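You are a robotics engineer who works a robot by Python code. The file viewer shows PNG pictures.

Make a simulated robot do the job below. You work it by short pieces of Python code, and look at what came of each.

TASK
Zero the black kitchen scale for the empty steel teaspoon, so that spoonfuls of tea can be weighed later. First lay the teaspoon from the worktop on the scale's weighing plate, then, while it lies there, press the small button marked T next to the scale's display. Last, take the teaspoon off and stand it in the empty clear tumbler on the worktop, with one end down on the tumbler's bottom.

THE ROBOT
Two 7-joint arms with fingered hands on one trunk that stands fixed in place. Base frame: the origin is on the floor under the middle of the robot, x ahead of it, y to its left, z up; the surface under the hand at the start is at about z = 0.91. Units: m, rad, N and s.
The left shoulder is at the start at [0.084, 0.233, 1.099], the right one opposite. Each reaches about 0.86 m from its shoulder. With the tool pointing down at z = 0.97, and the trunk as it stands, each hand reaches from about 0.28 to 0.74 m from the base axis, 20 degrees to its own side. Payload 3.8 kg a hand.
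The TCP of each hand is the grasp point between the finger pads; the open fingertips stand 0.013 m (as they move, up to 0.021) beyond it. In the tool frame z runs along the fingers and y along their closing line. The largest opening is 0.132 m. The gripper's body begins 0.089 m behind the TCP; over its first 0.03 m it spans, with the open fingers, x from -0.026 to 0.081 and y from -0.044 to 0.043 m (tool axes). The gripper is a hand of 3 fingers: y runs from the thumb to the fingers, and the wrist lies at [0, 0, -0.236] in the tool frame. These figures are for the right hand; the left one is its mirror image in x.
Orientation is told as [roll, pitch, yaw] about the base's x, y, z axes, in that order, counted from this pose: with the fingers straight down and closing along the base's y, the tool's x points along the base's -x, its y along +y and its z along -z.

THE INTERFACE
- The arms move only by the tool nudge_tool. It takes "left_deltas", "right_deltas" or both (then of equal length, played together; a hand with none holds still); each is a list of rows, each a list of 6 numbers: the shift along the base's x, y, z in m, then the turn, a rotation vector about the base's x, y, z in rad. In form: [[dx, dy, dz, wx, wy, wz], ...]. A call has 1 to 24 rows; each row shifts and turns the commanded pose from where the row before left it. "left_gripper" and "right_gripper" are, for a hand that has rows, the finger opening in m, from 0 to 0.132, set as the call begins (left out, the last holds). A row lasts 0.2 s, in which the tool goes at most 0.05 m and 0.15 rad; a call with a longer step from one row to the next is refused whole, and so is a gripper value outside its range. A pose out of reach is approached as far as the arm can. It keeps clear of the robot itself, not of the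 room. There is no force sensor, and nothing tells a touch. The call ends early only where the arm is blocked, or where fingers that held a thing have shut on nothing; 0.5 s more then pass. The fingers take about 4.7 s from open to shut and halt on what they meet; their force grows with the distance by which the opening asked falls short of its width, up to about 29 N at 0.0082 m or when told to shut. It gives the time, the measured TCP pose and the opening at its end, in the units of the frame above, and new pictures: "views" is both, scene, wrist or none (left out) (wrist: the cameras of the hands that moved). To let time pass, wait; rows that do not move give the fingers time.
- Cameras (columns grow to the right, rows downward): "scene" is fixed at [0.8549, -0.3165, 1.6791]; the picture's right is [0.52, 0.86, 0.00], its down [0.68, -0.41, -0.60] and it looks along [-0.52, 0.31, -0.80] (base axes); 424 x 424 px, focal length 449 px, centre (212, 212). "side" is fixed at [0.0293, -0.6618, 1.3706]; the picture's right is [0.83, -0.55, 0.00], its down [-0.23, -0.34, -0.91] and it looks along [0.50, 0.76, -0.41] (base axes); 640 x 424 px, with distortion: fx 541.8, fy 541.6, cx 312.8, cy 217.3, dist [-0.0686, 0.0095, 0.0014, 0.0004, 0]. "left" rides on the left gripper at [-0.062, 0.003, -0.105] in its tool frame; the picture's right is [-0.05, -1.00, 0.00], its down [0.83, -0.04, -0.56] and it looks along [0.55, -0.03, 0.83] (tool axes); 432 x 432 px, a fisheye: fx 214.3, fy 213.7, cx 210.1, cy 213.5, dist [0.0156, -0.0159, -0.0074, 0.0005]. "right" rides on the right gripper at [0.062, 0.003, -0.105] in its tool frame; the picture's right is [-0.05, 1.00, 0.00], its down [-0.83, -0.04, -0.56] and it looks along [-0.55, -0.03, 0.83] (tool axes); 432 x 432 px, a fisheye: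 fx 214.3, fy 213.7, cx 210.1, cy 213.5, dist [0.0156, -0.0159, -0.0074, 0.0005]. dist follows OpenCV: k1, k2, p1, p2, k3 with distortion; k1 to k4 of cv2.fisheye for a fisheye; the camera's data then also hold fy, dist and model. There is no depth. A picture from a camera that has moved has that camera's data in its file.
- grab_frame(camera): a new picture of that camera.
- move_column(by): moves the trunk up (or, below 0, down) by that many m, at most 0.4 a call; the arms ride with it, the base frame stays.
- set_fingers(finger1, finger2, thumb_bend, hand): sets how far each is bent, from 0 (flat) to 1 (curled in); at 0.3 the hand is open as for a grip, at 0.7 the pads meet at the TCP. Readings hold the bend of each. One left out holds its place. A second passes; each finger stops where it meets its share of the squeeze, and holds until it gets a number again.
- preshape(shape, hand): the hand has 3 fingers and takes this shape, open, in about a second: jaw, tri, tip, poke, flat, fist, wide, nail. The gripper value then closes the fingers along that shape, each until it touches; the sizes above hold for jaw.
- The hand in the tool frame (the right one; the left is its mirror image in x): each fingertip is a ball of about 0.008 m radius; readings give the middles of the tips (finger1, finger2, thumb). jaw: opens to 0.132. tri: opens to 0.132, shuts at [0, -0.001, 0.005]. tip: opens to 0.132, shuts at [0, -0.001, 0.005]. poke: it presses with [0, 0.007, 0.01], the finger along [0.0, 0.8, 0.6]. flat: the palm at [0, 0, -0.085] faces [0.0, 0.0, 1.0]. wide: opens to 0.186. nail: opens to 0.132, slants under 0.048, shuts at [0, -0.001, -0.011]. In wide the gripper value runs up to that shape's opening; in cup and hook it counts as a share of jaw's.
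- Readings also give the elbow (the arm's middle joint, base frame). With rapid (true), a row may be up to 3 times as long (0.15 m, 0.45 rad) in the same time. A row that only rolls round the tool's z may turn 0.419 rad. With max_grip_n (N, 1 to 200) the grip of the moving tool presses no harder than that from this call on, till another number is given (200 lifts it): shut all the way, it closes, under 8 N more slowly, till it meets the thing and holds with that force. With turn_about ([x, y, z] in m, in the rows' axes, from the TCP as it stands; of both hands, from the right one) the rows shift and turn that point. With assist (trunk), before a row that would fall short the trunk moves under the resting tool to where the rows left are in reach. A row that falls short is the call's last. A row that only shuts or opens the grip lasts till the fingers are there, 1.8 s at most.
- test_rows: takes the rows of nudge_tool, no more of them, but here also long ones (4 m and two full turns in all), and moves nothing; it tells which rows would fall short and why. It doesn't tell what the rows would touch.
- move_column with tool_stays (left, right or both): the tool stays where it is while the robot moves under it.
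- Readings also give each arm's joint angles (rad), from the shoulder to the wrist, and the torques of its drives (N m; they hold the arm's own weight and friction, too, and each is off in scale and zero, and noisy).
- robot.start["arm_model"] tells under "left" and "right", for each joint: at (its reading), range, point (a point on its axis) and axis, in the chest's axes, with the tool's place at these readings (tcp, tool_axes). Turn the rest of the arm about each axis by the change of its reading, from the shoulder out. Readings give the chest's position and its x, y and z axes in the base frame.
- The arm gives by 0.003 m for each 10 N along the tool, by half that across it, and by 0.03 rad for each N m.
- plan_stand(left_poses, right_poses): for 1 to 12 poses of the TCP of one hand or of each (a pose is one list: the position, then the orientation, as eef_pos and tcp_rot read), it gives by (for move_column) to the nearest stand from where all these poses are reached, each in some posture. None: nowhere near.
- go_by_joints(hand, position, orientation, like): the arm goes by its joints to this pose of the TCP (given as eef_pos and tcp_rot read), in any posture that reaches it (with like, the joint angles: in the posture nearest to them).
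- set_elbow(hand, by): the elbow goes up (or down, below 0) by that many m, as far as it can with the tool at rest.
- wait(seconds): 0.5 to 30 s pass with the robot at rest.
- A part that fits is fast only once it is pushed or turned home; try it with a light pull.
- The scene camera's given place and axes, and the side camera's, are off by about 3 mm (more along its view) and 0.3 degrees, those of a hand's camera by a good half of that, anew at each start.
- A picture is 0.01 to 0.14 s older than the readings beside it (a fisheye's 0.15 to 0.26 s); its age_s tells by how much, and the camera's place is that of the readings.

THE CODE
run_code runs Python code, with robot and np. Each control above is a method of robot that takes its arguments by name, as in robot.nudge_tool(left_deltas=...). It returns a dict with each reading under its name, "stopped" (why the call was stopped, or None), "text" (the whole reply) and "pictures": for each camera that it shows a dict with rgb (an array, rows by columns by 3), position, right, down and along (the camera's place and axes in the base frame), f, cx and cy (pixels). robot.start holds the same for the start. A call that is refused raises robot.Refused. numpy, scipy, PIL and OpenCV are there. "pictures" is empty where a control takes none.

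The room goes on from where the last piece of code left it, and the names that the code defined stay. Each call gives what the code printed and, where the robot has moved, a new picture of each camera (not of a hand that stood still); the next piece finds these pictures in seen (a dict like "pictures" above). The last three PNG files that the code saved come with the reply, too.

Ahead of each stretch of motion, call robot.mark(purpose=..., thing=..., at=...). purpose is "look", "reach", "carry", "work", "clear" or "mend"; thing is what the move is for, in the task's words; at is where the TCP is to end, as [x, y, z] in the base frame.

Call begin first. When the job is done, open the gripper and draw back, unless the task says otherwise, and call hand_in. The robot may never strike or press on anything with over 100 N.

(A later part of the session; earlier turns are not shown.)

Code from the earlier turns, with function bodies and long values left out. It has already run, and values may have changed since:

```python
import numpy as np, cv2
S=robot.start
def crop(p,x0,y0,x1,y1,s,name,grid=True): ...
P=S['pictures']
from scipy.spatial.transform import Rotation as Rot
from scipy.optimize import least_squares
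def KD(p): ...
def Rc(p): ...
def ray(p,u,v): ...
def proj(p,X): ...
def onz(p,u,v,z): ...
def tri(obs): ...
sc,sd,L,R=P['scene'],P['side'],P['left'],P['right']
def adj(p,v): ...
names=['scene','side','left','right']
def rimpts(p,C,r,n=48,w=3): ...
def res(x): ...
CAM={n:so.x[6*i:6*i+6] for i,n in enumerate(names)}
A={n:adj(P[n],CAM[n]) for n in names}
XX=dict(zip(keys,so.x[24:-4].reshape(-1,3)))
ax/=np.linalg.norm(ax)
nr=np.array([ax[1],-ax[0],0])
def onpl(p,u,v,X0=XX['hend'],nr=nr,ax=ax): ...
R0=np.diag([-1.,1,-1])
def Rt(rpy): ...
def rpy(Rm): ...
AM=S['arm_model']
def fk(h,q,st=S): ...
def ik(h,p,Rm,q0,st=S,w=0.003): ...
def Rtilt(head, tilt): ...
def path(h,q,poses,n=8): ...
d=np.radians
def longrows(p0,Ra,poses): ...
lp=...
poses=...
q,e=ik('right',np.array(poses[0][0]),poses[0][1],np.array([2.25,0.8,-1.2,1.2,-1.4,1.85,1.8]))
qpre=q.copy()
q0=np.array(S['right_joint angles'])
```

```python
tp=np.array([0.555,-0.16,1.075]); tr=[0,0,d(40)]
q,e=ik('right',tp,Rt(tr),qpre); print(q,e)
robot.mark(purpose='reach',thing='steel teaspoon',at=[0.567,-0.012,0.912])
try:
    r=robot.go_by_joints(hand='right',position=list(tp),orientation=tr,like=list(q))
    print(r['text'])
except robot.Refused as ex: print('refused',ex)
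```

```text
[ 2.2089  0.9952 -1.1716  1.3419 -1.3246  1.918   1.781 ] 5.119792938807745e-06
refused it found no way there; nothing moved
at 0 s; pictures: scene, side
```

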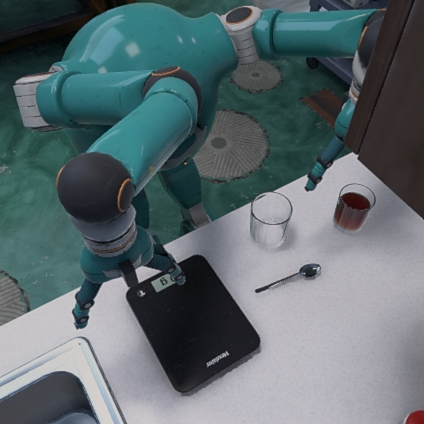

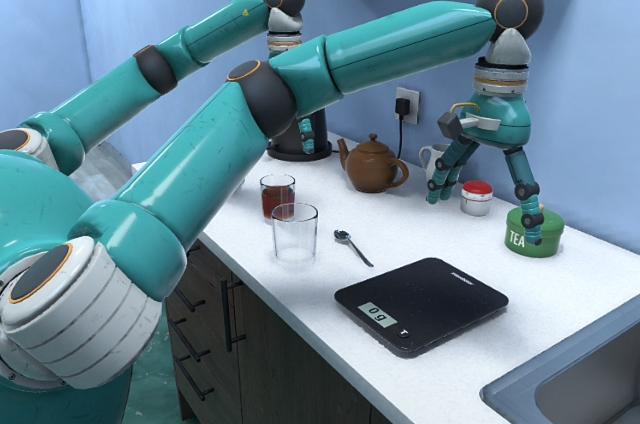

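```python
p0=np.array(S['right_eef_pos']);Ra=Rt(S['right_tcp_rot'])
for head in (20,45,60,75,90,110,130):
    for tilt in (55,65,75):
        poses=[([0.567,-0.015,0.915],Rt([0,0,d(80)])),([0.53,-0.18,0.94],Rt([0,0,0])),([0.52,-0.15,1.05],Rt([0,0,d(-30)])),([0.46,0.02,1.12],Rtilt(head,tilt)),([0.465,0.05,1.03],Rtilt(head,tilt))]
        try: print(head,tilt,robot.test_rows(right_deltas=longrows(p0,Ra,poses))['text'].split('\n')[0][:200])
        except robot.Refused as ex: print(ex)
```

```text
20 55 right hand would fall short: row 4, 5 (row 4: joint 1, 2 at its end (1 is at the shoulder); short by 0.107 m and 1.309 rad; another posture of the arm reaches the last pose; with assist the robot look
20 65 right hand would fall short: row 4, 5 (row 4: joint 1, 2 at its end (1 is at the shoulder); short by 0.103 m and 1.274 rad; another posture of the arm reaches the last pose; with assist the robot look
20 75 right hand would fall short: row 4, 5 (row 4: joint 1, 2 at its end (1 is at the shoulder); short by 0.099 m and 1.239 rad; another posture of the arm reaches the last pose; with assist the robot look
45 55 right hand would fall short: row 4, 5 (row 4: joint 1, 2 at its end (1 is at the shoulder); short by 0.075 m and 0.768 rad; another posture of the arm reaches the last pose; with assist the robot look
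45 65 right hand would fall short: row 4, 5 (row 4: joint 1, 2 at its end (1 is at the shoulder); short by 0.068 m and 0.716 rad; another posture of the arm reaches the last pose; with assist the robot look
45 75 right hand would fall short: row 4, 5 (row 4: joint 1, 2 at its end (1 is at the shoulder); short by 0.06 m and 0.663 rad; another posture of the arm reaches the last pose; with assist the robot looks
60 55 right hand would fall short: row 4, 5 (row 4: joint 1, 2 at its end (1 is at the shoulder); short by 0.05 m and 0.454 rad; another posture of the arm reaches the last pose; with assist the robot looks
60 65 right hand would fall short: row 4, 5 (row 4: joint 1, 2, 6 at its end (1 is at the shoulder); short by 0.041 m and 0.384 rad; another posture of the arm reaches the last pose; with assist the robot l
60 75 right hand would fall short: row 4, 5 (row 4: joint 1, 6 at its end (1 is at the shoulder); short by 0.049 m and 0.489 rad; another posture of the arm reaches the last pose; with assist the robot look
75 55 right hand would fall short: row 4, 5 (row 4: joint 1, 6 at its end (1 is at the shoulder); short by 0.036 m and 0.279 rad; another posture of the arm reaches the last pose; with assist the robot look
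75 65 right hand would fall short: row 4, 5 (row 4: joint 1, 6 at its end (1 is at the shoulder); short by 0.043 m and 0.367 rad; another posture of the arm reaches the last pose; with assist the robot look
75 75 right hand would fall short: row 4, 5 (row 4: joint 1, 6 at its end (1 is at the shoulder); short by 0.044 m and 0.401 rad; another posture of the arm reaches the last pose; with assist the robot look
90 55 right hand would fall short: row 4 (row 4: joint 1, 6 at its end (1 is at the shoulder); short by 0.038 m and 0.262 rad; another posture of the arm reaches the last pose; with assist the robot looks f
90 65 right hand would fall short: row 4, 5 (row 4: joint 1, 6 at its end (1 is at the shoulder); short by 0.034 m and 0.262 rad; another posture of the arm reaches the last pose; with assist the robot look
90 75 right hand would fall short: row 4, 5 (row 4: joint 1, 3, 6 at its end (1 is at the shoulder); short by 0.041 m and 0.349 rad; another posture of the arm reaches the last pose; with assist the robot l
110 55 right hand would fall short: row 4, 5 (row 4: joint 1, 3, 6 at its end (1 is at the shoulder); short by 0.031 m and 0.175 rad; another posture of the arm reaches the last pose; with assist the robot l
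110 65 right hand would fall short: row 4, 5 (row 4: joint 3, 6 at its end (1 is at the shoulder); short by 0.058 m and 0.401 rad; another posture of the arm reaches the last pose; with assist the robot look
110 75 right hand would fall short: row 4, 5 (row 4: joint 3, 6 at its end (1 is at the shoulder); short by 0.078 m and 0.593 rad; another posture of the arm reaches the last pose; with assist the robot look
130 55 right hand would fall short: row 4, 5 (row 4: joint 3, 6 at its end (1 is at the shoulder); short by 0.072 m and 0.384 rad; another posture of the arm reaches the last pose; with assist the robot look
130 65 right hand would fall short: row 4, 5 (row 4: joint 3, 6 at its end (1 is at the shoulder); short by 0.089 m and 0.541 rad; another posture of the arm reaches the last pose; with assist the robot look
130 75 right hand would fall short: row 4, 5 (row 4: joint 3, 6 at its end (1 is at the shoulder); short by 0.101 m and 0.698 rad; another posture of the arm reaches the last pose; with assist the robot look
at 0 s; pictures: scene, side
```

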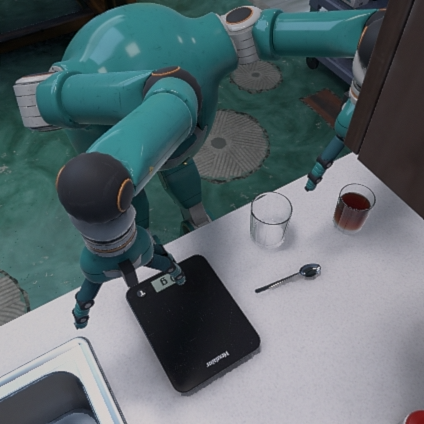

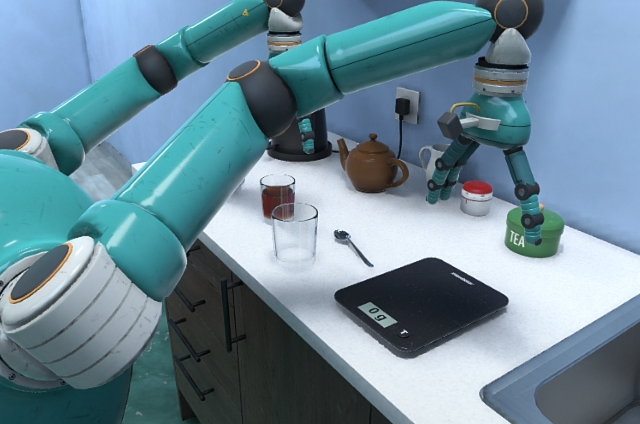

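```python
q0=np.array(S['right_joint angles'])
pe=np.array([0.567,-0.04,1.0])
qe,e=ik('right',pe,Rt([0,0,d(75)]),qpre); print(qe)
rg=np.array(AM['right']['range'])
def seg(qa,qb,n=8): return [fk('right',qa+(qb-qa)*t) for t in np.linspace(0,1,n+1)]
def cost(qm):
    fr=seg(q0,qm)+seg(qm,qe)[1:]
    r=[]
    for a,b in zip(fr[:-1],fr[1:]):
        r+=list(b[0]-a[0]); r+=list(0.15*Rot.from_matrix(b[1]@a[1].T).as_rotvec())
    r+=[10*max(0,1.03-f[0][2]) for f in fr[:10]]
    return np.array(r)
for q3max in (2,-0.3):
    ub=rg[:,1]-0.08; ub[2]=q3max
    s=least_squares(cost,[1.7,0.3,-0.4,1.0,0,1.9,1.2],bounds=(rg[:,0]+0.08,ub))
    qm=s.x; print('qm',qm,s.cost)
    for a,b,c in seg(q0,qm,6)+seg(qm,qe,6)[1:]: print(a,np.degrees(rpy(b)).round(0),'elbow',c[3],'wrist',c[5])
```

```text
[ 2.1515  0.6989 -1.206   1.2414 -1.4189  1.7845  1.308 ]
qm [ 1.4462  0.1189  0.2855  0.7993 -0.1591  1.9271  0.9031] 0.05998541461916426
[ 0.5447 -0.2687  1.0996] [ 0. -0.  0.] elbow [ 0.3394 -0.0805  1.227 ] wrist [ 0.5446 -0.269   1.336 ]
[ 0.5112 -0.3519  1.1099] [-24.  10. -12.] elbow [ 0.3657 -0.0984  1.1823] wrist [ 0.568  -0.2676  1.3234]
[ 0.4791 -0.3971  1.1493] [-51.  13. -28.] elbow [ 0.3833 -0.1168  1.1336] wrist [ 0.596  -0.2519  1.2948]
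[ 0.4644 -0.3938  1.1997] [-79.   9. -42.] elbow [ 0.3919 -0.1356  1.0819] wrist [ 0.6258 -0.227   1.2444]
[ 0.4747 -0.3422  1.2337] [-106.   -3.  -50.] elbow [ 0.3908 -0.1547  1.0287] wrist [ 0.6513 -0.199   1.1689]
[ 0.5037 -0.2544  1.2233] [-133.  -17.  -48.] elbow [ 0.3798 -0.174   0.9753] wrist [ 0.6638 -0.1745  1.0689]
[ 0.5308 -0.1523  1.151 ] [-164.  -27.  -36.] elbow [ 0.3584 -0.1932  0.9234] wrist [ 0.6544 -0.1592  0.9496]
[ 0.4895 -0.0521  1.1924] [172. -52. -16.] elbow [ 0.3801 -0.2038  0.9643] wrist [ 0.6584 -0.1325  1.0478]
[0.4528 0.0273 1.1779] [119. -63.  30.] elbow [ 0.3954 -0.2149  1.0065] wrist [ 0.6445 -0.1013  1.127 ]
[0.4411 0.0708 1.1268] [ 67. -52.  70.] elbow [ 0.4044 -0.2272  1.0489] wrist [ 0.6214 -0.0713  1.1833]
[0.4617 0.0718 1.0654] [ 40. -33.  82.] elbow [ 0.4075 -0.2413  1.0906] wrist [ 0.5972 -0.0481  1.2175]
[0.5085 0.0321 1.0181] [ 20. -15.  82.] elbow [ 0.4047 -0.2575  1.1308] wrist [ 0.5781 -0.0365  1.2333]
[ 0.567 -0.04   1.   ] [-0. -0. 75.] elbow [ 0.3964 -0.2762  1.1688] wrist [ 0.567  -0.04    1.2364]
qm [ 1.7523  0.2039 -0.3     0.1149  0.5134  1.9271  1.1712] 0.06165463705172707
[ 0.5447 -0.2687  1.0996] [ 0. -0.  0.] elbow [ 0.3394 -0.0805  1.227 ] wrist [ 0.5446 -0.269   1.336 ]
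[ 0.5463 -0.3332  1.1602] [-25.   1.  -7.] elbow [ 0.3593 -0.0981  1.2018] wrist [ 0.563  -0.2335  1.3739]
[ 0.5444 -0.3563  1.2267] [-53.  -0. -15.] elbow [ 0.375  -0.1139  1.1729] wrist [ 0.5919 -0.1743  1.3698]
[ 0.5512 -0.3334  1.2805] [-82.  -4. -20.] elbow [ 0.3867 -0.1285  1.1402] wrist [ 0.6295 -0.1129  1.3142]
[ 0.5732 -0.2728  1.2989] [-112.   -9.  -21.] elbow [ 0.3941 -0.1424  1.1034] wrist [ 0.665  -0.0739  1.2101]
[ 0.6067 -0.1953  1.2636] [-145.  -12.  -17.] elbow [ 0.3965 -0.1567  1.0629] wrist [ 0.6843 -0.0762  1.0747]
[ 0.6387 -0.129   1.1694] [-178.   -9.  -10.] elbow [ 0.3929 -0.1725  1.0194] wrist [ 0.6765 -0.1265  0.9361]
[ 0.583  -0.0394  1.2212] [157. -28.   5.] elbow [ 0.4005 -0.1877  1.045 ] wrist [ 0.6917 -0.1219  1.0282]
[0.5251 0.0323 1.2094] [122. -37.  28.] elbow [ 0.4052 -0.2037  1.0708] wrist [ 0.6862 -0.1082  1.1085]
[0.4901 0.0686 1.1525] [ 85. -35.  51.] elbow [ 0.4072 -0.2205  1.0963] wrist [ 0.6653 -0.089   1.171 ]
[0.4895 0.063  1.0809] [ 52. -25.  66.] elbow [ 0.4064 -0.2382  1.1214] wrist [ 0.6352 -0.0685  1.2127]
[0.5196 0.0216 1.0239] [ 25. -12.  73.] elbow [ 0.4028 -0.2568  1.1457] wrist [ 0.6012 -0.0509  1.2337]
[ 0.567 -0.04   1.   ] [-0. -0. 75.] elbow [ 0.3964 -0.2762  1.1688] wrist [ 0.567  -0.04    1.2364]
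at 0 s; pictures: none, as the robot has not moved
```

```python
def RL(head,tilt):
    # left hand, fingers toward heading, camera underneath (bowl side)
    return Rot.from_euler('z',head+180,degrees=True).as_matrix()@Rot.from_euler('y',tilt,degrees=True).as_matrix()@R0
pl=np.array(S['left_eef_pos']);Rl=Rt(S['left_tcp_rot'])
for gy,yw in((-0.15,0),(-0.17,10),(-0.18,20)):
  for head in (-50,-65,-80):
    lp=[([0.53,0.0,1.09],Rt([0,0,0])),([0.527,gy,1.0],Rt([0,0,d(yw)])),([0.527,gy,0.925],Rt([0,0,d(yw)])),([0.52,-0.12,1.03],Rt([0,0,d(yw+10)])),([0.47,0.04,1.13],RL(head,65)),([0.47,0.04,1.02],RL(head,65))]
    print(gy,head,robot.test_rows(left_deltas=longrows(pl,Rl,lp))['text'].split('\n')[0][:220])
    if head==-65: path('left',np.array(S['left_joint angles']),lp)
rp=[([0.5675,-0.01,0.97],Rt([0,0,d(80)])),([0.5675,-0.01,0.905],Rt([0,0,d(80)])),([0.5675,-0.01,0.97],Rt([0,0,d(80)])),([0.527,-0.16,0.97],Rt([0,0,0])),([0.527,-0.16,0.925],Rt([0,0,0])),([0.463,-0.233,0.97],Rt([d(-25),0,0])),([0.463,-0.233,0.935],Rt([d(-25),0,0])),([0.52,-0.37,1.06],Rt([0,0,0]))]
print(robot.test_rows(right_deltas=longrows(p0,Ra,rp))['text'])
path('right',q0,rp)
```

```text
-0.15 -50 every row is in reach
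-0.15 -65 every row is in reach
[0.53 0.   1.09] [ 2.3   0.61 -1.11  1.15 -1.36  1.94 -0.44] 0.0 elbow [0.387 0.236 1.212] wrist [ 0.53  -0.     1.326]
[ 0.527 -0.15   1.   ] [ 2.31  0.14 -1.2   0.71 -1.46  1.77 -0.48] 0.0 elbow [0.366 0.094 1.173] wrist [ 0.527 -0.15   1.236]
[ 0.527 -0.15   0.925] [ 2.18  0.16 -1.25  0.85 -1.51  1.66 -0.42] 0.0 elbow [0.38  0.109 1.132] wrist [ 0.527 -0.15   1.161]
[ 0.52 -0.12  1.03] [ 2.32  0.27 -1.17  0.88 -1.43  1.82 -0.24] 0.0 elbow [0.377 0.131 1.189] wrist [ 0.52  -0.12   1.266]
[0.47 0.04 1.13] [ 1.68  1.43 -0.68  2.22 -1.39  0.74  1.77] 0.0 elbow [0.271 0.496 1.134] wrist [0.379 0.234 1.23 ]
[0.47 0.04 1.02] [ 1.44  1.43 -0.8   2.33 -1.69  0.54  1.81] 0.0 elbow [0.26  0.507 1.091] wrist [0.379 0.234 1.12 ]
-0.15 -80 every row is in reach
-0.17 -50 left hand would fall short: row 3 (row 3: the arm would meet the other arm; short by 0.047 m and 0.0 rad; another posture of the arm reaches the last pose; with assist the robot looks for a place from which the rows are 
-0.17 -65 left hand would fall short: row 3 (row 3: the arm would meet the other arm; short by 0.047 m and 0.0 rad; another posture of the arm reaches the last pose; with assist the robot looks for a place from which the rows are 
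[0.53 0.   1.09] [ 2.3   0.61 -1.11  1.15 -1.36  1.94 -0.44] 0.0 elbow [0.387 0.236 1.212] wrist [ 0.53  -0.     1.326]
[ 0.527 -0.17   1.   ] [ 2.36  0.03 -1.21  0.51 -1.46  1.77 -0.39] 0.0001 elbow [0.347 0.061 1.174] wrist [ 0.527 -0.17   1.236]
[ 0.527 -0.17   0.925] [ 2.21  0.07 -1.26  0.7  -1.51  1.66 -0.29] 0.0 elbow [0.367 0.081 1.133] wrist [ 0.527 -0.17   1.161]
[ 0.52 -0.12  1.03] [ 2.32  0.27 -1.18  0.88 -1.42  1.82 -0.07] 0.0 elbow [0.377 0.131 1.189] wrist [ 0.52  -0.12   1.266]
[0.47 0.04 1.13] [ 1.67  1.42 -0.67  2.22 -1.39  0.75  1.77] 0.0 elbow [0.272 0.495 1.131] wrist [0.379 0.234 1.23 ]
[0.47 0.04 1.02] [ 1.43  1.42 -0.78  2.33 -1.69  0.55  1.81] 0.0 elbow [0.26  0.507 1.088] wrist [0.379 0.234 1.12 ]
-0.17 -80 left hand would fall short: row 3 (row 3: the arm would meet the other arm; short by 0.047 m and 0.0 rad; another posture of the arm reaches the last pose; with assist the robot looks for a place from which the rows are 
-0.18 -50 left hand would fall short: row 2, 3 (row 2: the arm would meet the other arm; short by 0.01 m and 0.017 rad; another posture of the arm reaches the last pose; with assist the robot looks for a place from which the rows 
-0.18 -65 left hand would fall short: row 2, 3 (row 2: the arm would meet the other arm; short by 0.01 m and 0.017 rad; another posture of the arm reaches the last pose; with assist the robot looks for a place from which the rows 
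[0.53 0.   1.09] [ 2.3   0.61 -1.11  1.15 -1.36  1.94 -0.44] 0.0 elbow [0.387 0.236 1.212] wrist [ 0.53  -0.     1.326]
[ 0.527 -0.18   1.   ] [ 2.39 -0.05 -1.22  0.34 -1.46  1.77 -0.29] 0.0002 elbow [0.329 0.035 1.173] wrist [ 0.527 -0.18   1.236]
[ 0.527 -0.18   0.925] [ 2.23  0.02 -1.26  0.6  -1.5   1.66 -0.16] 0.0 elbow [0.358 0.065 1.134] wrist [ 0.527 -0.18   1.161]
[ 0.52 -0.12  1.03] [ 2.32  0.27 -1.19  0.88 -1.41  1.81  0.11] 0.0 elbow [0.377 0.131 1.19 ] wrist [ 0.52  -0.12   1.266]
[0.47 0.04 1.13] [ 1.66  1.42 -0.65  2.22 -1.4   0.76  1.77] 0.0 elbow [0.273 0.495 1.128] wrist [0.379 0.234 1.23 ]
[0.47 0.04 1.02] [ 1.41  1.41 -0.76  2.32 -1.69  0.56  1.81] 0.0 elbow [0.261 0.506 1.085] wrist [0.379 0.234 1.12 ]
-0.18 -80 left hand would fall short: row 2, 3 (row 2: the arm would meet the other arm; short by 0.01 m and 0.017 rad; another posture of the arm reaches the last pose; with assist the robot looks for a place from which the rows 
right hand would fall short: row 7 (row 7: joint 2, 3 at its end (1 is at the shoulder); short by 0.012 m and 0.0 rad; another posture of the arm reaches the last pose; with assist the robot looks for a place from which the rows are in reach)
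right fingertips at the last pose, as now bent (base frame): [[0.509, -0.295, 1.054], [0.533, -0.295, 1.054], [0.52, -0.444, 1.055]]
[ 0.5675 -0.01    0.97  ] [ 2.66 -0.4   2.27  1.2   1.3   1.6  -0.01] 0.0 elbow [0.27  0.017 1.189] wrist [ 0.568 -0.01   1.206]
[ 0.5675 -0.01    0.905 ] [ 2.65 -0.4   2.46  1.25  1.24  1.41 -0.01] 0.0 elbow [0.272 0.018 1.181] wrist [ 0.568 -0.01   1.141]
[ 0.5675 -0.01    0.97  ] [ 2.73 -0.35  2.43  1.2   1.19  1.53  0.02] 0.0 elbow [0.269 0.01  1.209] wrist [ 0.568 -0.01   1.206]
[ 0.527 -0.16   0.97 ] [ 2.71 -0.32  2.26  1.65  1.23  1.51  0.9 ] 0.0 elbow [0.276 0.002 1.215] wrist [ 0.527 -0.16   1.206]
[ 0.527 -0.16   0.925] [ 2.65 -0.35  2.3   1.69  1.3   1.43  0.88] 0.0 elbow [0.281 0.006 1.195] wrist [ 0.527 -0.16   1.161]
[ 0.463 -0.233  0.97 ] [ 2.95 -0.4   2.54  1.91  0.81  1.09  1.03] 0.0 elbow [0.218 0.029 1.241] wrist [ 0.463 -0.133  1.184]
[ 0.463 -0.233  0.935] [ 2.89 -0.4   2.57  1.92  0.87  1.03  1.02] 0.006 elbow [0.231 0.027 1.228] wrist [ 0.468 -0.138  1.152]
[ 0.52 -0.37  1.06] [2.86 0.32 2.34 1.47 0.71 1.37 0.76] 0.0 elbow [ 0.303 -0.168  1.332] wrist [ 0.52  -0.37   1.296]
at 0 s; pictures: scene, side
```

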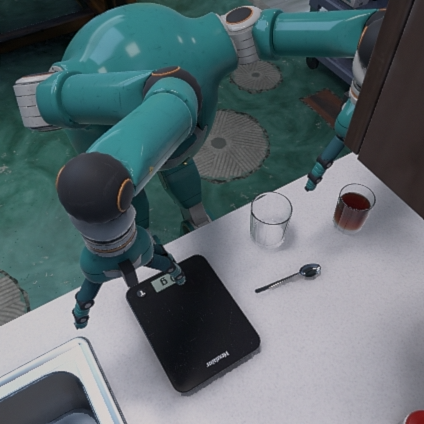

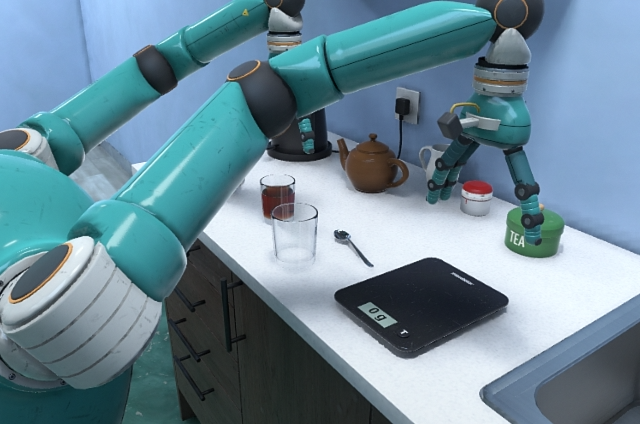

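```python
from scipy.interpolate import CubicSpline
from scipy.spatial.transform import RotationSpline
ST=dict(S); CMD={h:(np.array(S[h+'_eef_pos']),Rt(S[h+'_tcp_rot'])) for h in('left','right')}
def plan(h,poses,n,ts=None,ease=True):
    p0,Ra=CMD[h]; ps=np.array([p0]+[p for p,_ in poses],float); Rs=Rot.from_matrix([Ra]+[r for _,r in poses])
    if ts is None:
        dd=np.linalg.norm(np.diff(ps,axis=0),axis=1)+0.1*(Rs[1:]*Rs[:-1].inv()).magnitude()+1e-6
        ts=np.r_[0,np.cumsum(dd)]/dd.sum()
    t=np.linspace(0,1,n+1); u=(0.25*t+0.75*(3*t*t-2*t**3)) if ease else t
    pp=CubicSpline(ts,ps,bc_type='natural')(u); rr=RotationSpline(ts,Rs)(u)
    rows=np.c_[np.diff(pp,axis=0),(rr[1:]*rr[:-1].inv()).as_rotvec()]
    return rows,pp,rr
def show(r,hs):
    print('stopped:',r['stopped'],'t',r['time_s'],'chest',r['chest position'])
    for h in hs:
        print(h,'pos',r[h+'_eef_pos'],'rot',np.degrees(r[h+'_tcp_rot']).round(1),'w',r[h+'_gripper_width'],r[h+'_shape'],r[h+'_bend'])
        print(' tips',r[h+'_fingertips']); print(' q',r[h+'_joint angles'],'tau',r[h+'_joint torques'],'elbow',r[h+'_elbow'])
def tips(h,r=None):
    r=r or ST; return np.array(r[h+'_fingertips'])@Rt(r[h+'_tcp_rot']).T+r[h+'_eef_pos']
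def run(plans,**kw):
    global ST
    a={h+'_deltas':pl[0].tolist() for h,pl in plans.items()}
    r=robot.nudge_tool(**a,**kw); ST={**ST,**r}
    for h,pl in plans.items():
        CMD[h]=(pl[1][-1],pl[2][-1].as_matrix()) if not r['stopped'] else (np.array(r[h+'_eef_pos']),Rt(r[h+'_tcp_rot']))
    show(ST,plans); return r
G=XX['hend']+0.038*ax; print(G)
pl_=plan('right',[([0.562,-0.11,1.05],Rt([0,0,d(55)])),([G[0],G[1],0.955],Rt([0,0,d(80.2)]))],20)
print(pl_[1]); print(robot.test_rows(right_deltas=pl_[0].tolist())['text'])
robot.mark(purpose='reach',thing='steel teaspoon',at=[G[0],G[1],0.91])
r=robot.preshape(shape='nail',hand='right'); print(r['text'])
r=run({'right':pl_},right_gripper=0.024)
```

```text
[ 0.5681 -0.0067  0.9113]
[[ 0.5447 -0.2699  1.1015]
 [ 0.5453 -0.2649  1.1007]
 [ 0.5462 -0.2571  1.0994]
 [ 0.5475 -0.2469  1.0977]
 [ 0.549  -0.2344  1.0955]
 [ 0.5507 -0.2202  1.0927]
 [ 0.5525 -0.2044  1.0892]
 [ 0.5544 -0.1875  1.0848]
 [ 0.5564 -0.1698  1.0792]
 [ 0.5582 -0.1516  1.0723]
 [ 0.56   -0.1334  1.0637]
 [ 0.5616 -0.1154  1.0535]
 [ 0.5629 -0.0979  1.0415]
 [ 0.5641 -0.0813  1.0283]
 [ 0.565  -0.0656  1.0145]
 [ 0.5659 -0.0513  1.0008]
 [ 0.5665 -0.0384  0.988 ]
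 [ 0.5671 -0.0273  0.9766]
 [ 0.5675 -0.0181  0.967 ]
 [ 0.5679 -0.0111  0.9597]
 [ 0.5681 -0.0067  0.955 ]]
every row is in reach
right fingertips at the last pose, as now bent (base frame): [[0.494, -0.005, 0.949], [0.498, 0.019, 0.949], [0.642, -0.019, 0.95]]
time_s: 0.9
left_eef_pos: [0.5156, 0.1555, 1.1001]
left_tcp_rot: [-0.001, 0.001, -0.001]
left_gripper_width: 0.1319
left_shape: jaw
left_bend: [0.3, 0.3, 0.3]
left_fingertips: [[-0.0116, 0.0741, 0.005], [0.0117, 0.0735, 0.0049], [0.0001, -0.0749, 0.0032]]
left_joint angles: [2.185, 1.021, -1.033, 1.471, -1.297, 2.011, -0.527]
left_joint torques: [14.12, 3.29, 6.07, -0.33, 0.15, 0.03, 0.03]
left_elbow: [0.3567, 0.3704, 1.2009]
right_eef_pos: [0.5446, -0.2702, 1.1015]
right_tcp_rot: [0.001, 0.0, 0.003]
right_gripper_width: 0.1317
right_shape: nail
right_bend: [0.3, 0.3, 0.3]
right_fingertips: [[0.0119, 0.0737, 0.0051], [-0.0122, 0.0741, 0.0053], [0.0, -0.0752, 0.0039]]
right_joint angles: [2.543, -0.037, 1.73, 1.36, 1.257, 1.915, 0.723]
right_joint torques: [17.83, 6.89, -8.42, -2.89, 0.07, 0.05, 0.13]
right_elbow: [0.3391, -0.08, 1.2266]
trunk travel left (down, up): [-0.387, 0.095]
chest position: [0.0371, -0.0001, 1.0858]
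chest axes: [[0.9029, 0.0, -0.4299], [0.0, 1.0, 0.0], [0.4299, 0.0, 0.9029]]
stopped: None t 5.3 chest [0.037, -0.0001, 1.0863]
right pos [0.5674, -0.0065, 0.9543] rot [ 0.1  0.1 80. ] w 0.0229 nail [0.68, 0.68, 0.51]
 tips [[0.0116, 0.0201, -0.0104], [-0.0121, 0.0203, -0.0114], [-0.0008, -0.0204, -0.0124]]
 q [2.66, -0.408, 2.321, 1.203, 1.285, 1.557, 0.002] tau [16.66, 11.28, -8.92, -3.15, 0.09, 0.19, 0.13] elbow [0.2708, 0.0187, 1.1852]
at 5 s; pictures: scene, right, side
```

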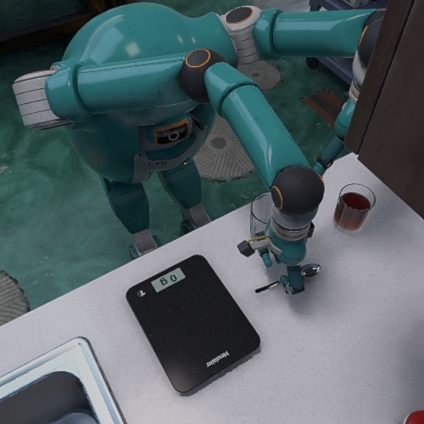

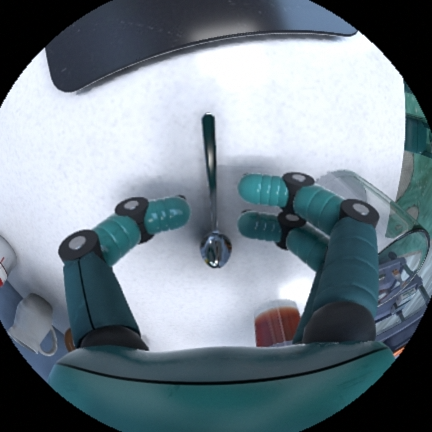

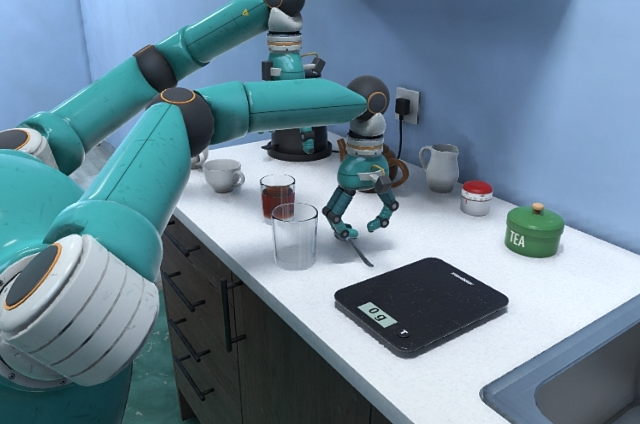

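```python
H1=dict(seen)
R1=H1['right']
crop(R1,130,95,320,285,5,'a.png')
crop(H1['side'],315,175,415,280,9,'b.png')
print(proj(R1,tips('right')), proj(A['side'],tips('right')))
print(proj(R1,[XX['hend'],XX['bowl']]))
print(tips('right'))
```

```text
[[250.0674 186.7386]
 [248.6262 226.1135]
 [171.6604 213.2857]] [[354.205  232.6978]
 [347.7693 226.6436]
 [371.6038 224.771 ]]
[[206.3886 118.4304]
 [214.1858 250.8057]]
[[ 0.5456 -0.0144  0.9647]
 [ 0.5495  0.0089  0.9657]
 [ 0.5876 -0.0092  0.9667]]
at 5 s; pictures: a.png, b.png
```

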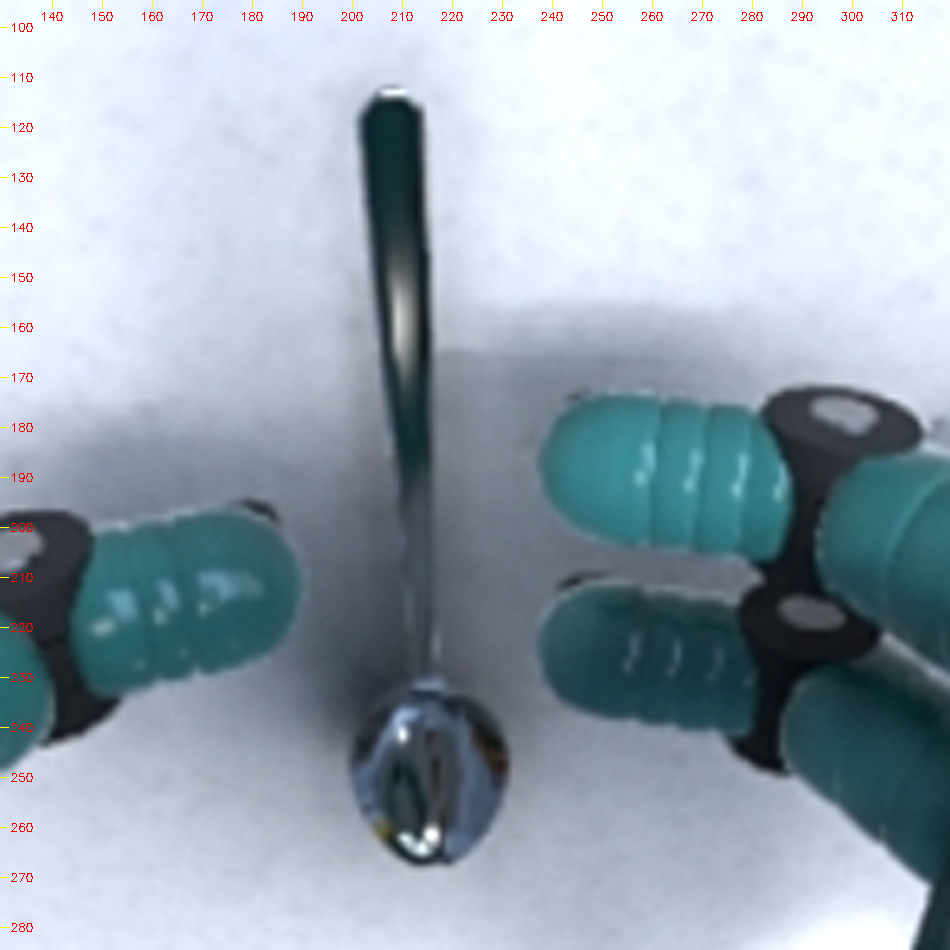

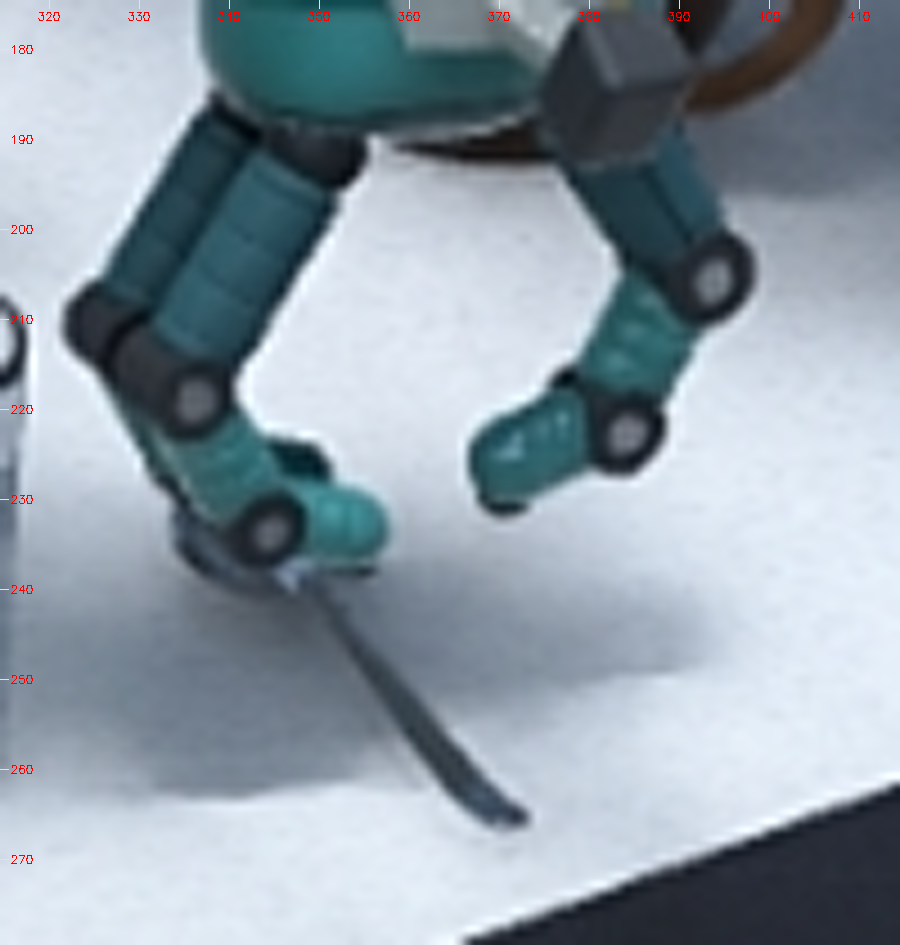

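```python
from scipy.ndimage import map_coordinates, gaussian_filter
def handadj(p,h):
    # carry the start offset over in the camera's own frame
    M=Rc(p)@Rc(P[h]).T; v=CAM[h]; return adj(p,np.r_[M@v[:3],M@v[3:]])
R1a=handadj(R1,'right')
for cam in (R1,R1a):
    print('end',tri([(cam,208,112.3),(A['side'],372.3,266.2),(A['scene'],254.5,291),(A['left'],347.2,119.5),(A['right'],349.3,144.8)]))
    print('end hand cams only',tri([(cam,208,112.3),(A['left'],347.2,119.5),(A['right'],349.3,144.8)]))
    for (u,v,z) in [(208,112.3,.912),(201.6,120,.911),(214.2,120,.911),(205.2,155,.912),(215.6,155,.912),(209.3,190,.916),(215.6,190,.916),(211.6,225,.922),(217,225,.922),(215.5,267.3,.917),(199.8,247,.919),(231.6,247,.919)]:
        X=onz(cam,u,v,z); print((u,v),X,'s',round((X-XX['hend'])@ax,4),'n',round((X-XX['hend'])@nr,4))
def gray(p): return cv2.cvtColor(p['rgb'],cv2.COLOR_RGB2GRAY).astype(float)
def samp(p,X): 
    uv=proj(p,X.reshape(-1,3)); return map_coordinates(gray(p),[uv[:,1],uv[:,0]],order=1).reshape(X.shape[:-1])
# front edge of the worktop
for y in (-0.3,-0.15,-0.05,0.1):
    xs=np.linspace(0.355,0.40,181); out={}
    for n in names:
        X=np.c_[xs,0*xs+y,0*xs+0.908]; g=np.mean([samp(A[n],X+[0,dy,0]) for dy in np.linspace(-.01,.01,9)],0); dg=np.gradient(gaussian_filter(g,3)); out[n]=(round(xs[dg.argmax()],4),round(dg.max(),1))
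    print(y,out)
crop(sd,180,215,460,424,3,'a.png')
```

```text
end (array([ 0.5607, -0.0478,  0.9113]), array([0.0012, 0.0006, 0.0007, 0.0007, 0.0004]))
end hand cams only (array([ 0.5607, -0.0479,  0.9114]), array([0.0011, 0.0008, 0.0004]))
(208, 112.3) [ 0.5595 -0.0481  0.912 ] s -0.0043 n -0.0013
(201.6, 120) [ 0.565  -0.0438  0.911 ] s 0.001 n 0.0033
(214.2, 120) [ 0.5567 -0.0418  0.911 ] s 0.0014 n -0.0052
(205.2, 155) [ 0.5685 -0.0187  0.912 ] s 0.0263 n 0.0024
(215.6, 155) [ 0.5613 -0.017   0.912 ] s 0.0267 n -0.005
(209.3, 190) [0.5715 0.0075 0.916 ] s 0.0526 n 0.001
(215.6, 190) [0.5669 0.0086 0.916 ] s 0.0529 n -0.0037
(211.6, 225) [0.5761 0.0355 0.922 ] s 0.0809 n 0.0007
(217, 225) [0.5719 0.0364 0.922 ] s 0.0811 n -0.0036
(215.5, 267.3) [0.5846 0.0907 0.917 ] s 0.1368 n -0.0003
(199.8, 247) [0.5921 0.0591 0.919 ] s 0.1069 n 0.0125
(231.6, 247) [0.5647 0.0655 0.919 ] s 0.1086 n -0.0156
end (array([ 0.561 , -0.0474,  0.9112]), array([0.0008, 0.0007, 0.0005, 0.0006, 0.0002]))
end hand cams only (array([ 0.561 , -0.0474,  0.9115]), array([0.0007, 0.0005, 0.0003]))
(208, 112.3) [ 0.5603 -0.047   0.912 ] s -0.003 n -0.0007
(201.6, 120) [ 0.5658 -0.0426  0.911 ] s 0.0022 n 0.0039
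(214.2, 120) [ 0.5575 -0.0407  0.911 ] s 0.0027 n -0.0046
(205.2, 155) [ 0.5693 -0.0174  0.912 ] s 0.0277 n 0.003
(215.6, 155) [ 0.5621 -0.0157  0.912 ] s 0.0281 n -0.0044
(209.3, 190) [0.5724 0.0089 0.916 ] s 0.0541 n 0.0016
(215.6, 190) [0.5678 0.01   0.916 ] s 0.0544 n -0.0031
(211.6, 225) [0.577 0.037 0.922] s 0.0826 n 0.0014
(217, 225) [0.5728 0.038  0.922 ] s 0.0828 n -0.003
(215.5, 267.3) [0.5856 0.0926 0.917 ] s 0.1388 n 0.0003
(199.8, 247) [0.5931 0.0608 0.919 ] s 0.1087 n 0.0132
(231.6, 247) [0.5656 0.0672 0.919 ] s 0.1104 n -0.0151
-0.3 {'scene': (np.float64(0.3982), np.float64(2.1)), 'side': (np.float64(0.3775), np.float64(8.7)), 'left': (np.float64(0.3785), np.float64(4.0)), 'right': (np.float64(0.3788), np.float64(9.8))}
-0.15 {'scene': (np.float64(0.377), np.float64(2.8)), 'side': (np.float64(0.377), np.float64(8.1)), 'left': (np.float64(0.3785), np.float64(3.8)), 'right': (np.float64(0.3788), np.float64(12.4))}
-0.05 {'scene': (np.float64(0.3772), np.float64(2.4)), 'side': (np.float64(0.3565), np.float64(4.9)), 'left': (np.float64(0.363), np.float64(0.2)), 'right': (np.float64(0.3785), np.float64(4.2))}
0.1 {'scene': (np.float64(0.3692), np.float64(6.8)), 'side': (np.float64(0.3762), np.float64(7.9)), 'left': (np.float64(0.3772), np.float64(4.7)), 'right': (np.float64(0.3582), np.float64(0.0))}
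at 5 s; pictures: a.png
```

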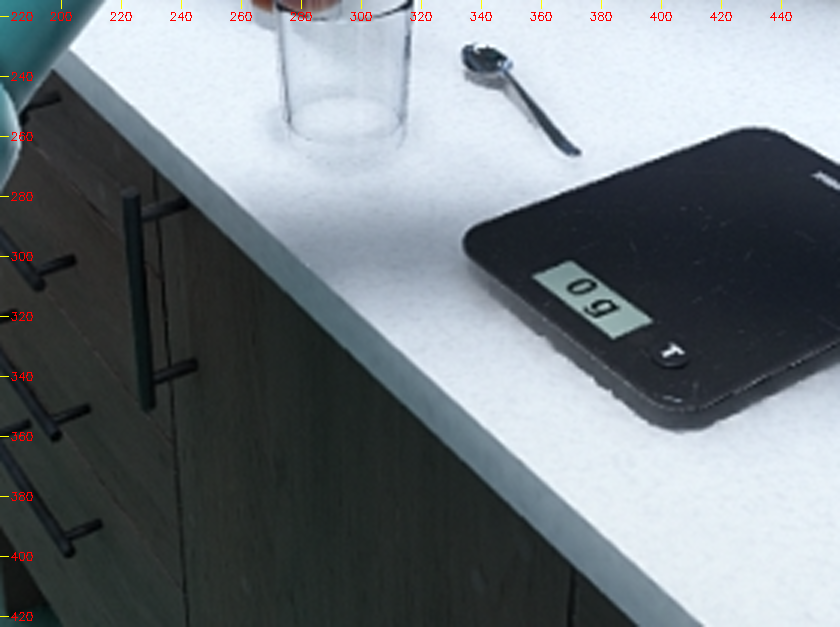

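```python
Rg=CMD['right'][1]
r=run({'right':plan('right',[([0.5685,-0.0058,0.906],Rg)],7)},right_gripper=0.018,views='both')
print(tips('right'))
crop(r['pictures']['right'],120,100,320,330,4,'a.png')
crop(r['pictures']['side'],315,195,415,290,9,'b.png')
```

```text
stopped: None t 7.1 chest [0.0374, -0.0007, 1.0858]
right pos [0.5692, -0.0055, 0.9067] rot [ 0.  0. 80.] w 0.0164 nail [0.71, 0.71, 0.54]
 tips [[0.0116, 0.0157, -0.011], [-0.0119, 0.0155, -0.0106], [-0.0002, -0.0175, -0.0115]]
 q [2.646, -0.407, 2.443, 1.234, 1.246, 1.422, 0.003] tau [15.74, 10.53, -7.75, -3.55, 0.19, 0.08, 0.2] elbow [0.2739, 0.0181, 1.1821]
[[ 0.5517 -0.0142  0.9177]
 [ 0.556   0.0089  0.9173]
 [ 0.5865 -0.0083  0.9182]]
Traceback (most recent call last):
  File "code16", line 6, in <module>
    crop(r['pictures']['side'],315,195,415,290,9,'b.png')
         ~~~~~~~~~~~~~^^^^^^^^
KeyError: 'side'
at 7 s; pictures: scene, right, side, a.png
```

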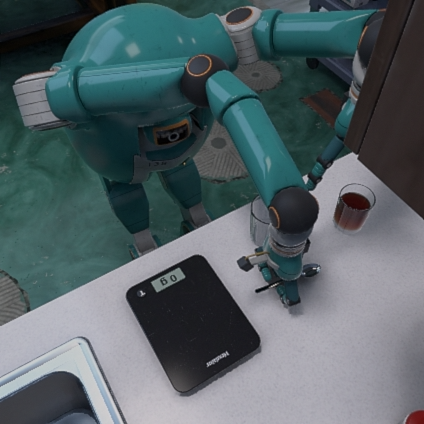

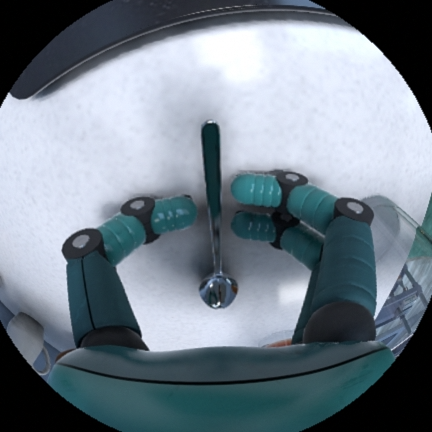

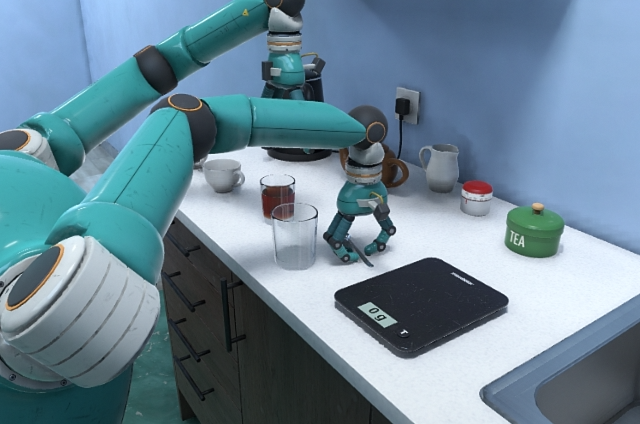

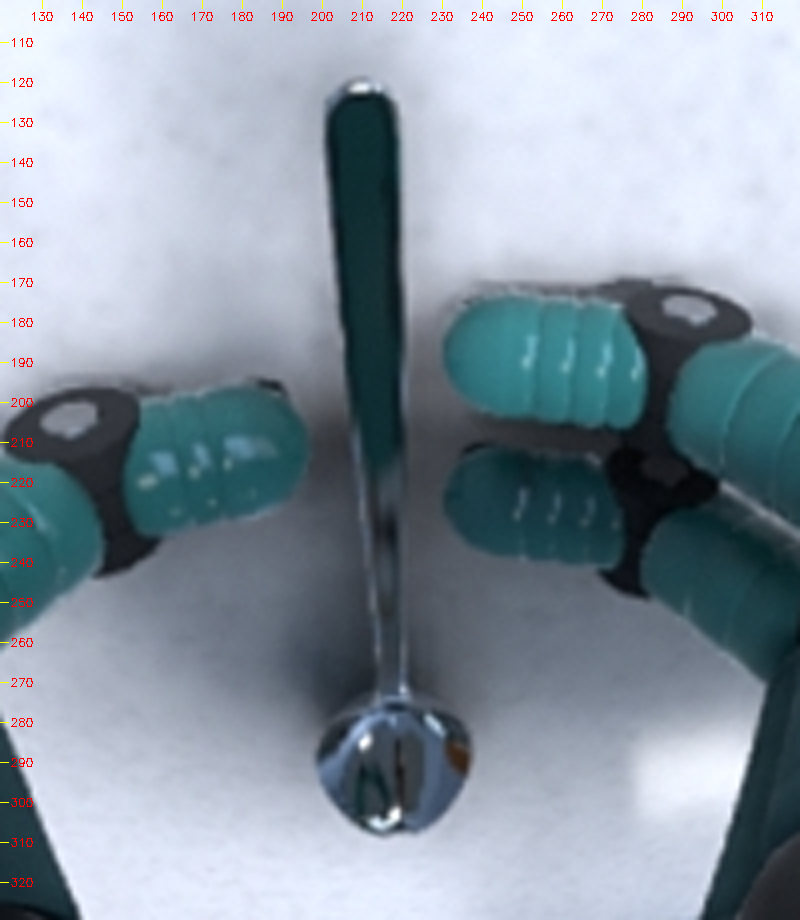

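```python
H2=dict(seen)
crop(seen['side'],315,205,415,290,10,'b.png')
R2a=handadj(H2['right'],'right')
print(tri([(R2a,209.8,119.3),(R1a,208,112.3),(A['left'],347.2,119.5),(A['right'],349.3,144.8)]))
print(tri([(R2a,218,307.5),(R1a,215.5,267.3),(A['left'],266,85)]))
```

```text
(array([ 0.5604, -0.0478,  0.9114]), array([0.0017, 0.0009, 0.001 , 0.0006]))
(array([0.5847, 0.0895, 0.9186]), array([0.0012, 0.001 , 0.0005]))
at 7 s; pictures: b.png
```

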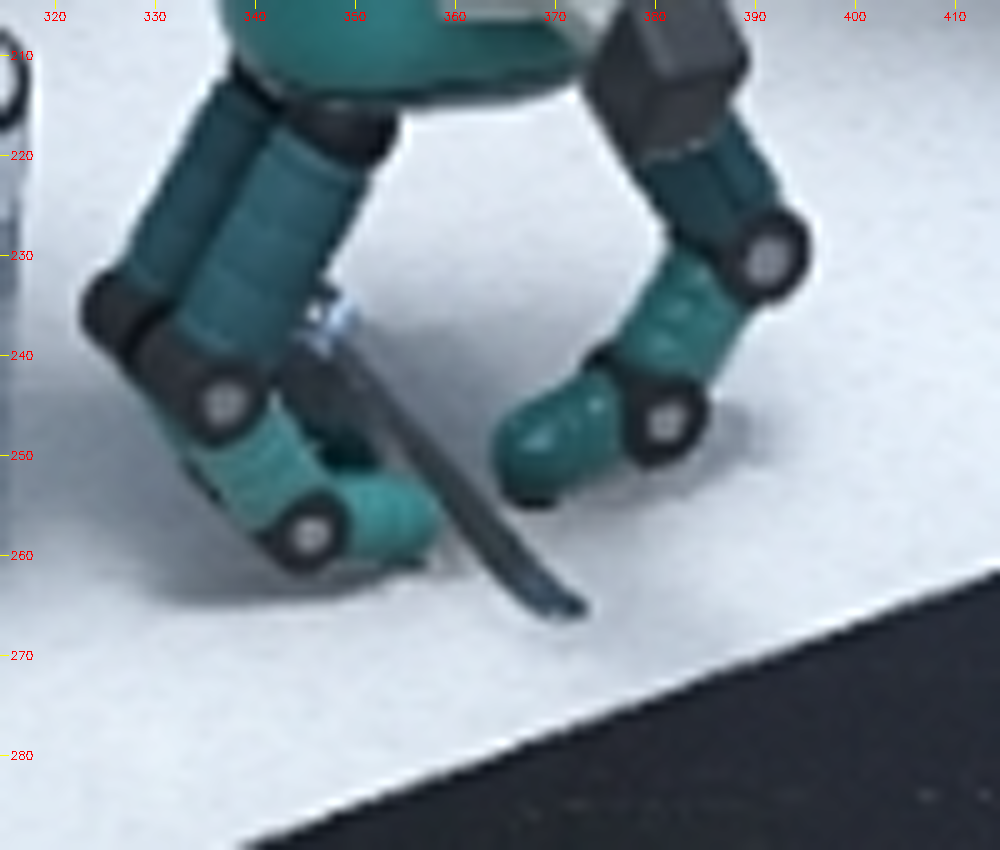

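```python
def hold(h,n=1):
    p,Rm=CMD[h]; return (np.zeros((n,6)),np.array([p,p]),Rot.from_matrix([Rm,Rm]))
r=run({'right':hold('right')},right_gripper=0.0,max_grip_n=5,views='wrist')
crop(r['pictures']['right'],120,100,320,330,4,'a.png')
g=robot.grab_frame(camera='side'); crop(g['pictures']['side'],315,205,415,290,10,'b.png');
```

```text
stopped: None t 8.2 chest [0.0376, -0.0006, 1.0857]
right pos [0.569, -0.0051, 0.9062] rot [ 0.1  0.  80. ] w 0.0055 nail [0.74, 0.74, 0.89]
 tips [[0.0127, 0.01, -0.0108], [-0.0123, 0.0106, -0.0114], [-0.0001, -0.0105, -0.0129]]
 q [2.644, -0.408, 2.445, 1.234, 1.246, 1.421, 0.003] tau [15.71, 10.81, -8.12, -3.08, 0.02, -0.1, 0.14] elbow [0.2721, 0.0187, 1.1786]
at 8 s; pictures: scene, right, side, a.png, b.png
```

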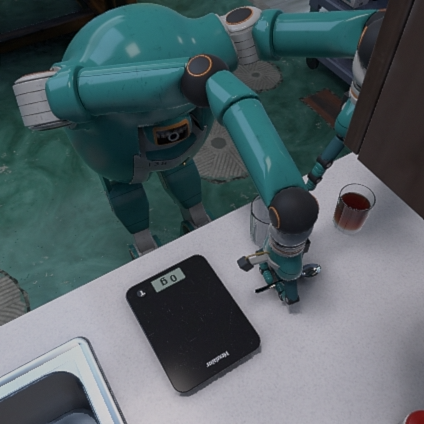

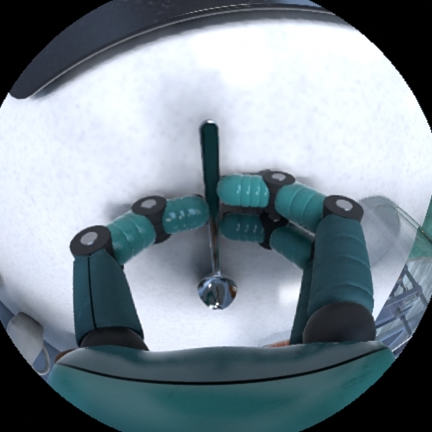

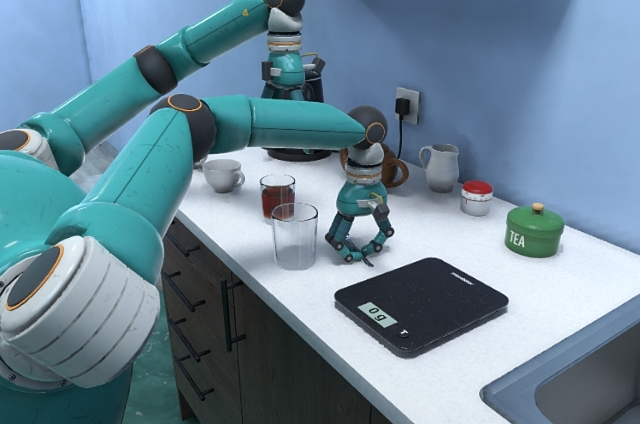

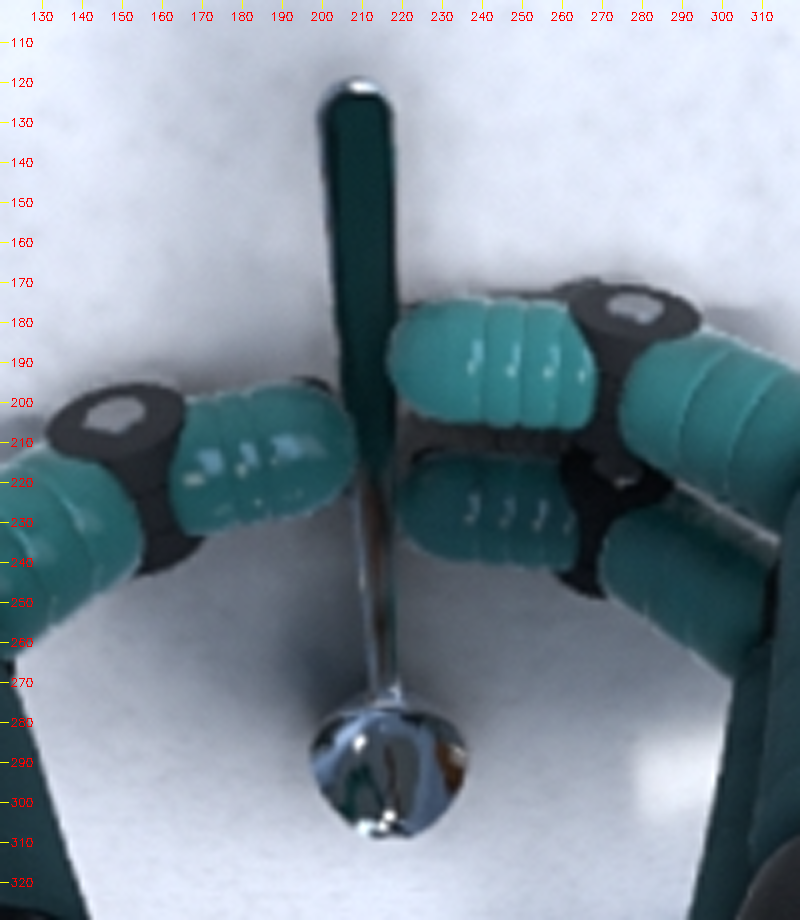

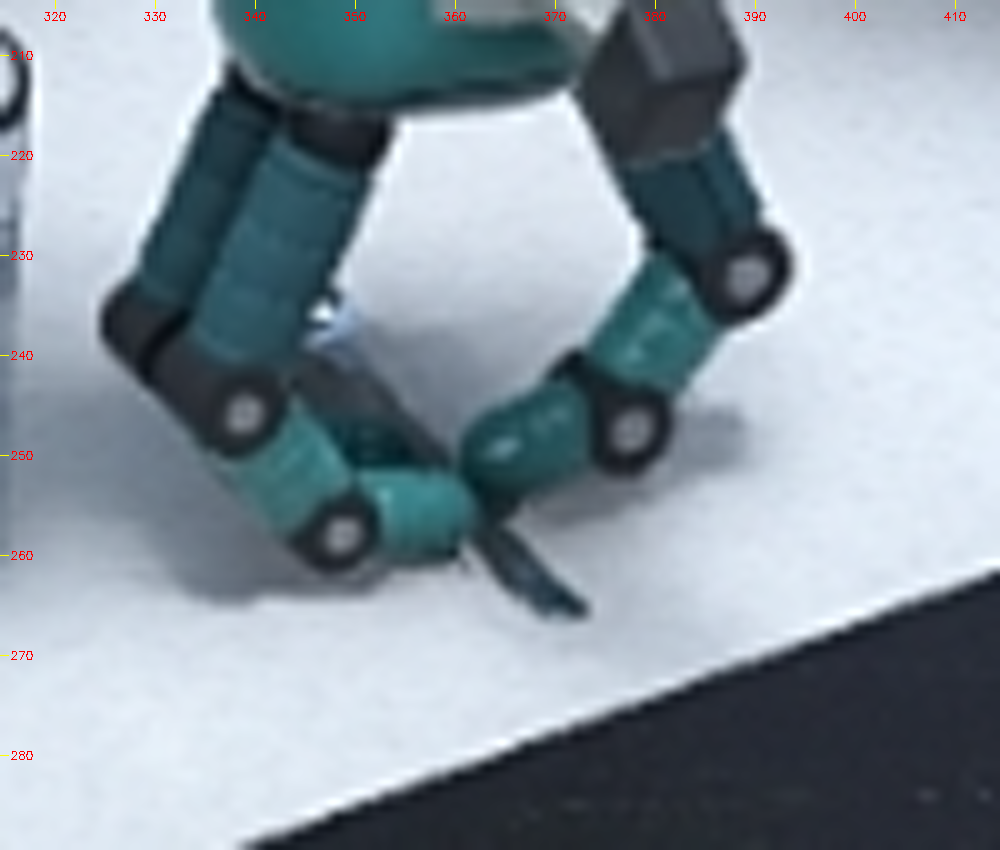

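```python
robot.mark(purpose='carry',thing='steel teaspoon',at=[0.54,-0.16,0.926])
p,Rg=CMD['right']
r=run({'right':plan('right',[(p+[0,0,0.024],Rg)],4)},views='wrist')
crop(r['pictures']['right'],120,100,320,330,4,'a.png')
g=robot.grab_frame(camera='side'); crop(g['pictures']['side'],315,195,415,280,10,'b.png');
```

```text
stopped: None t 9.5 chest [0.0378, -0.0006, 1.0857]
right pos [0.569, -0.0045, 0.9293] rot [ 0.   0.1 80. ] w 0.0021 nail [0.74, 0.74, 0.88]
 tips [[0.0124, 0.0084, -0.0107], [-0.0117, 0.009, -0.0112], [0.0003, -0.0111, -0.0124]]
 q [2.67, -0.393, 2.428, 1.218, 1.232, 1.464, 0.01] tau [17.58, 12.14, -8.88, -3.79, 0.04, 0.14, 0.09] elbow [0.2703, 0.0164, 1.1856]
at 9 s; pictures: scene, right, side, a.png, b.png
```

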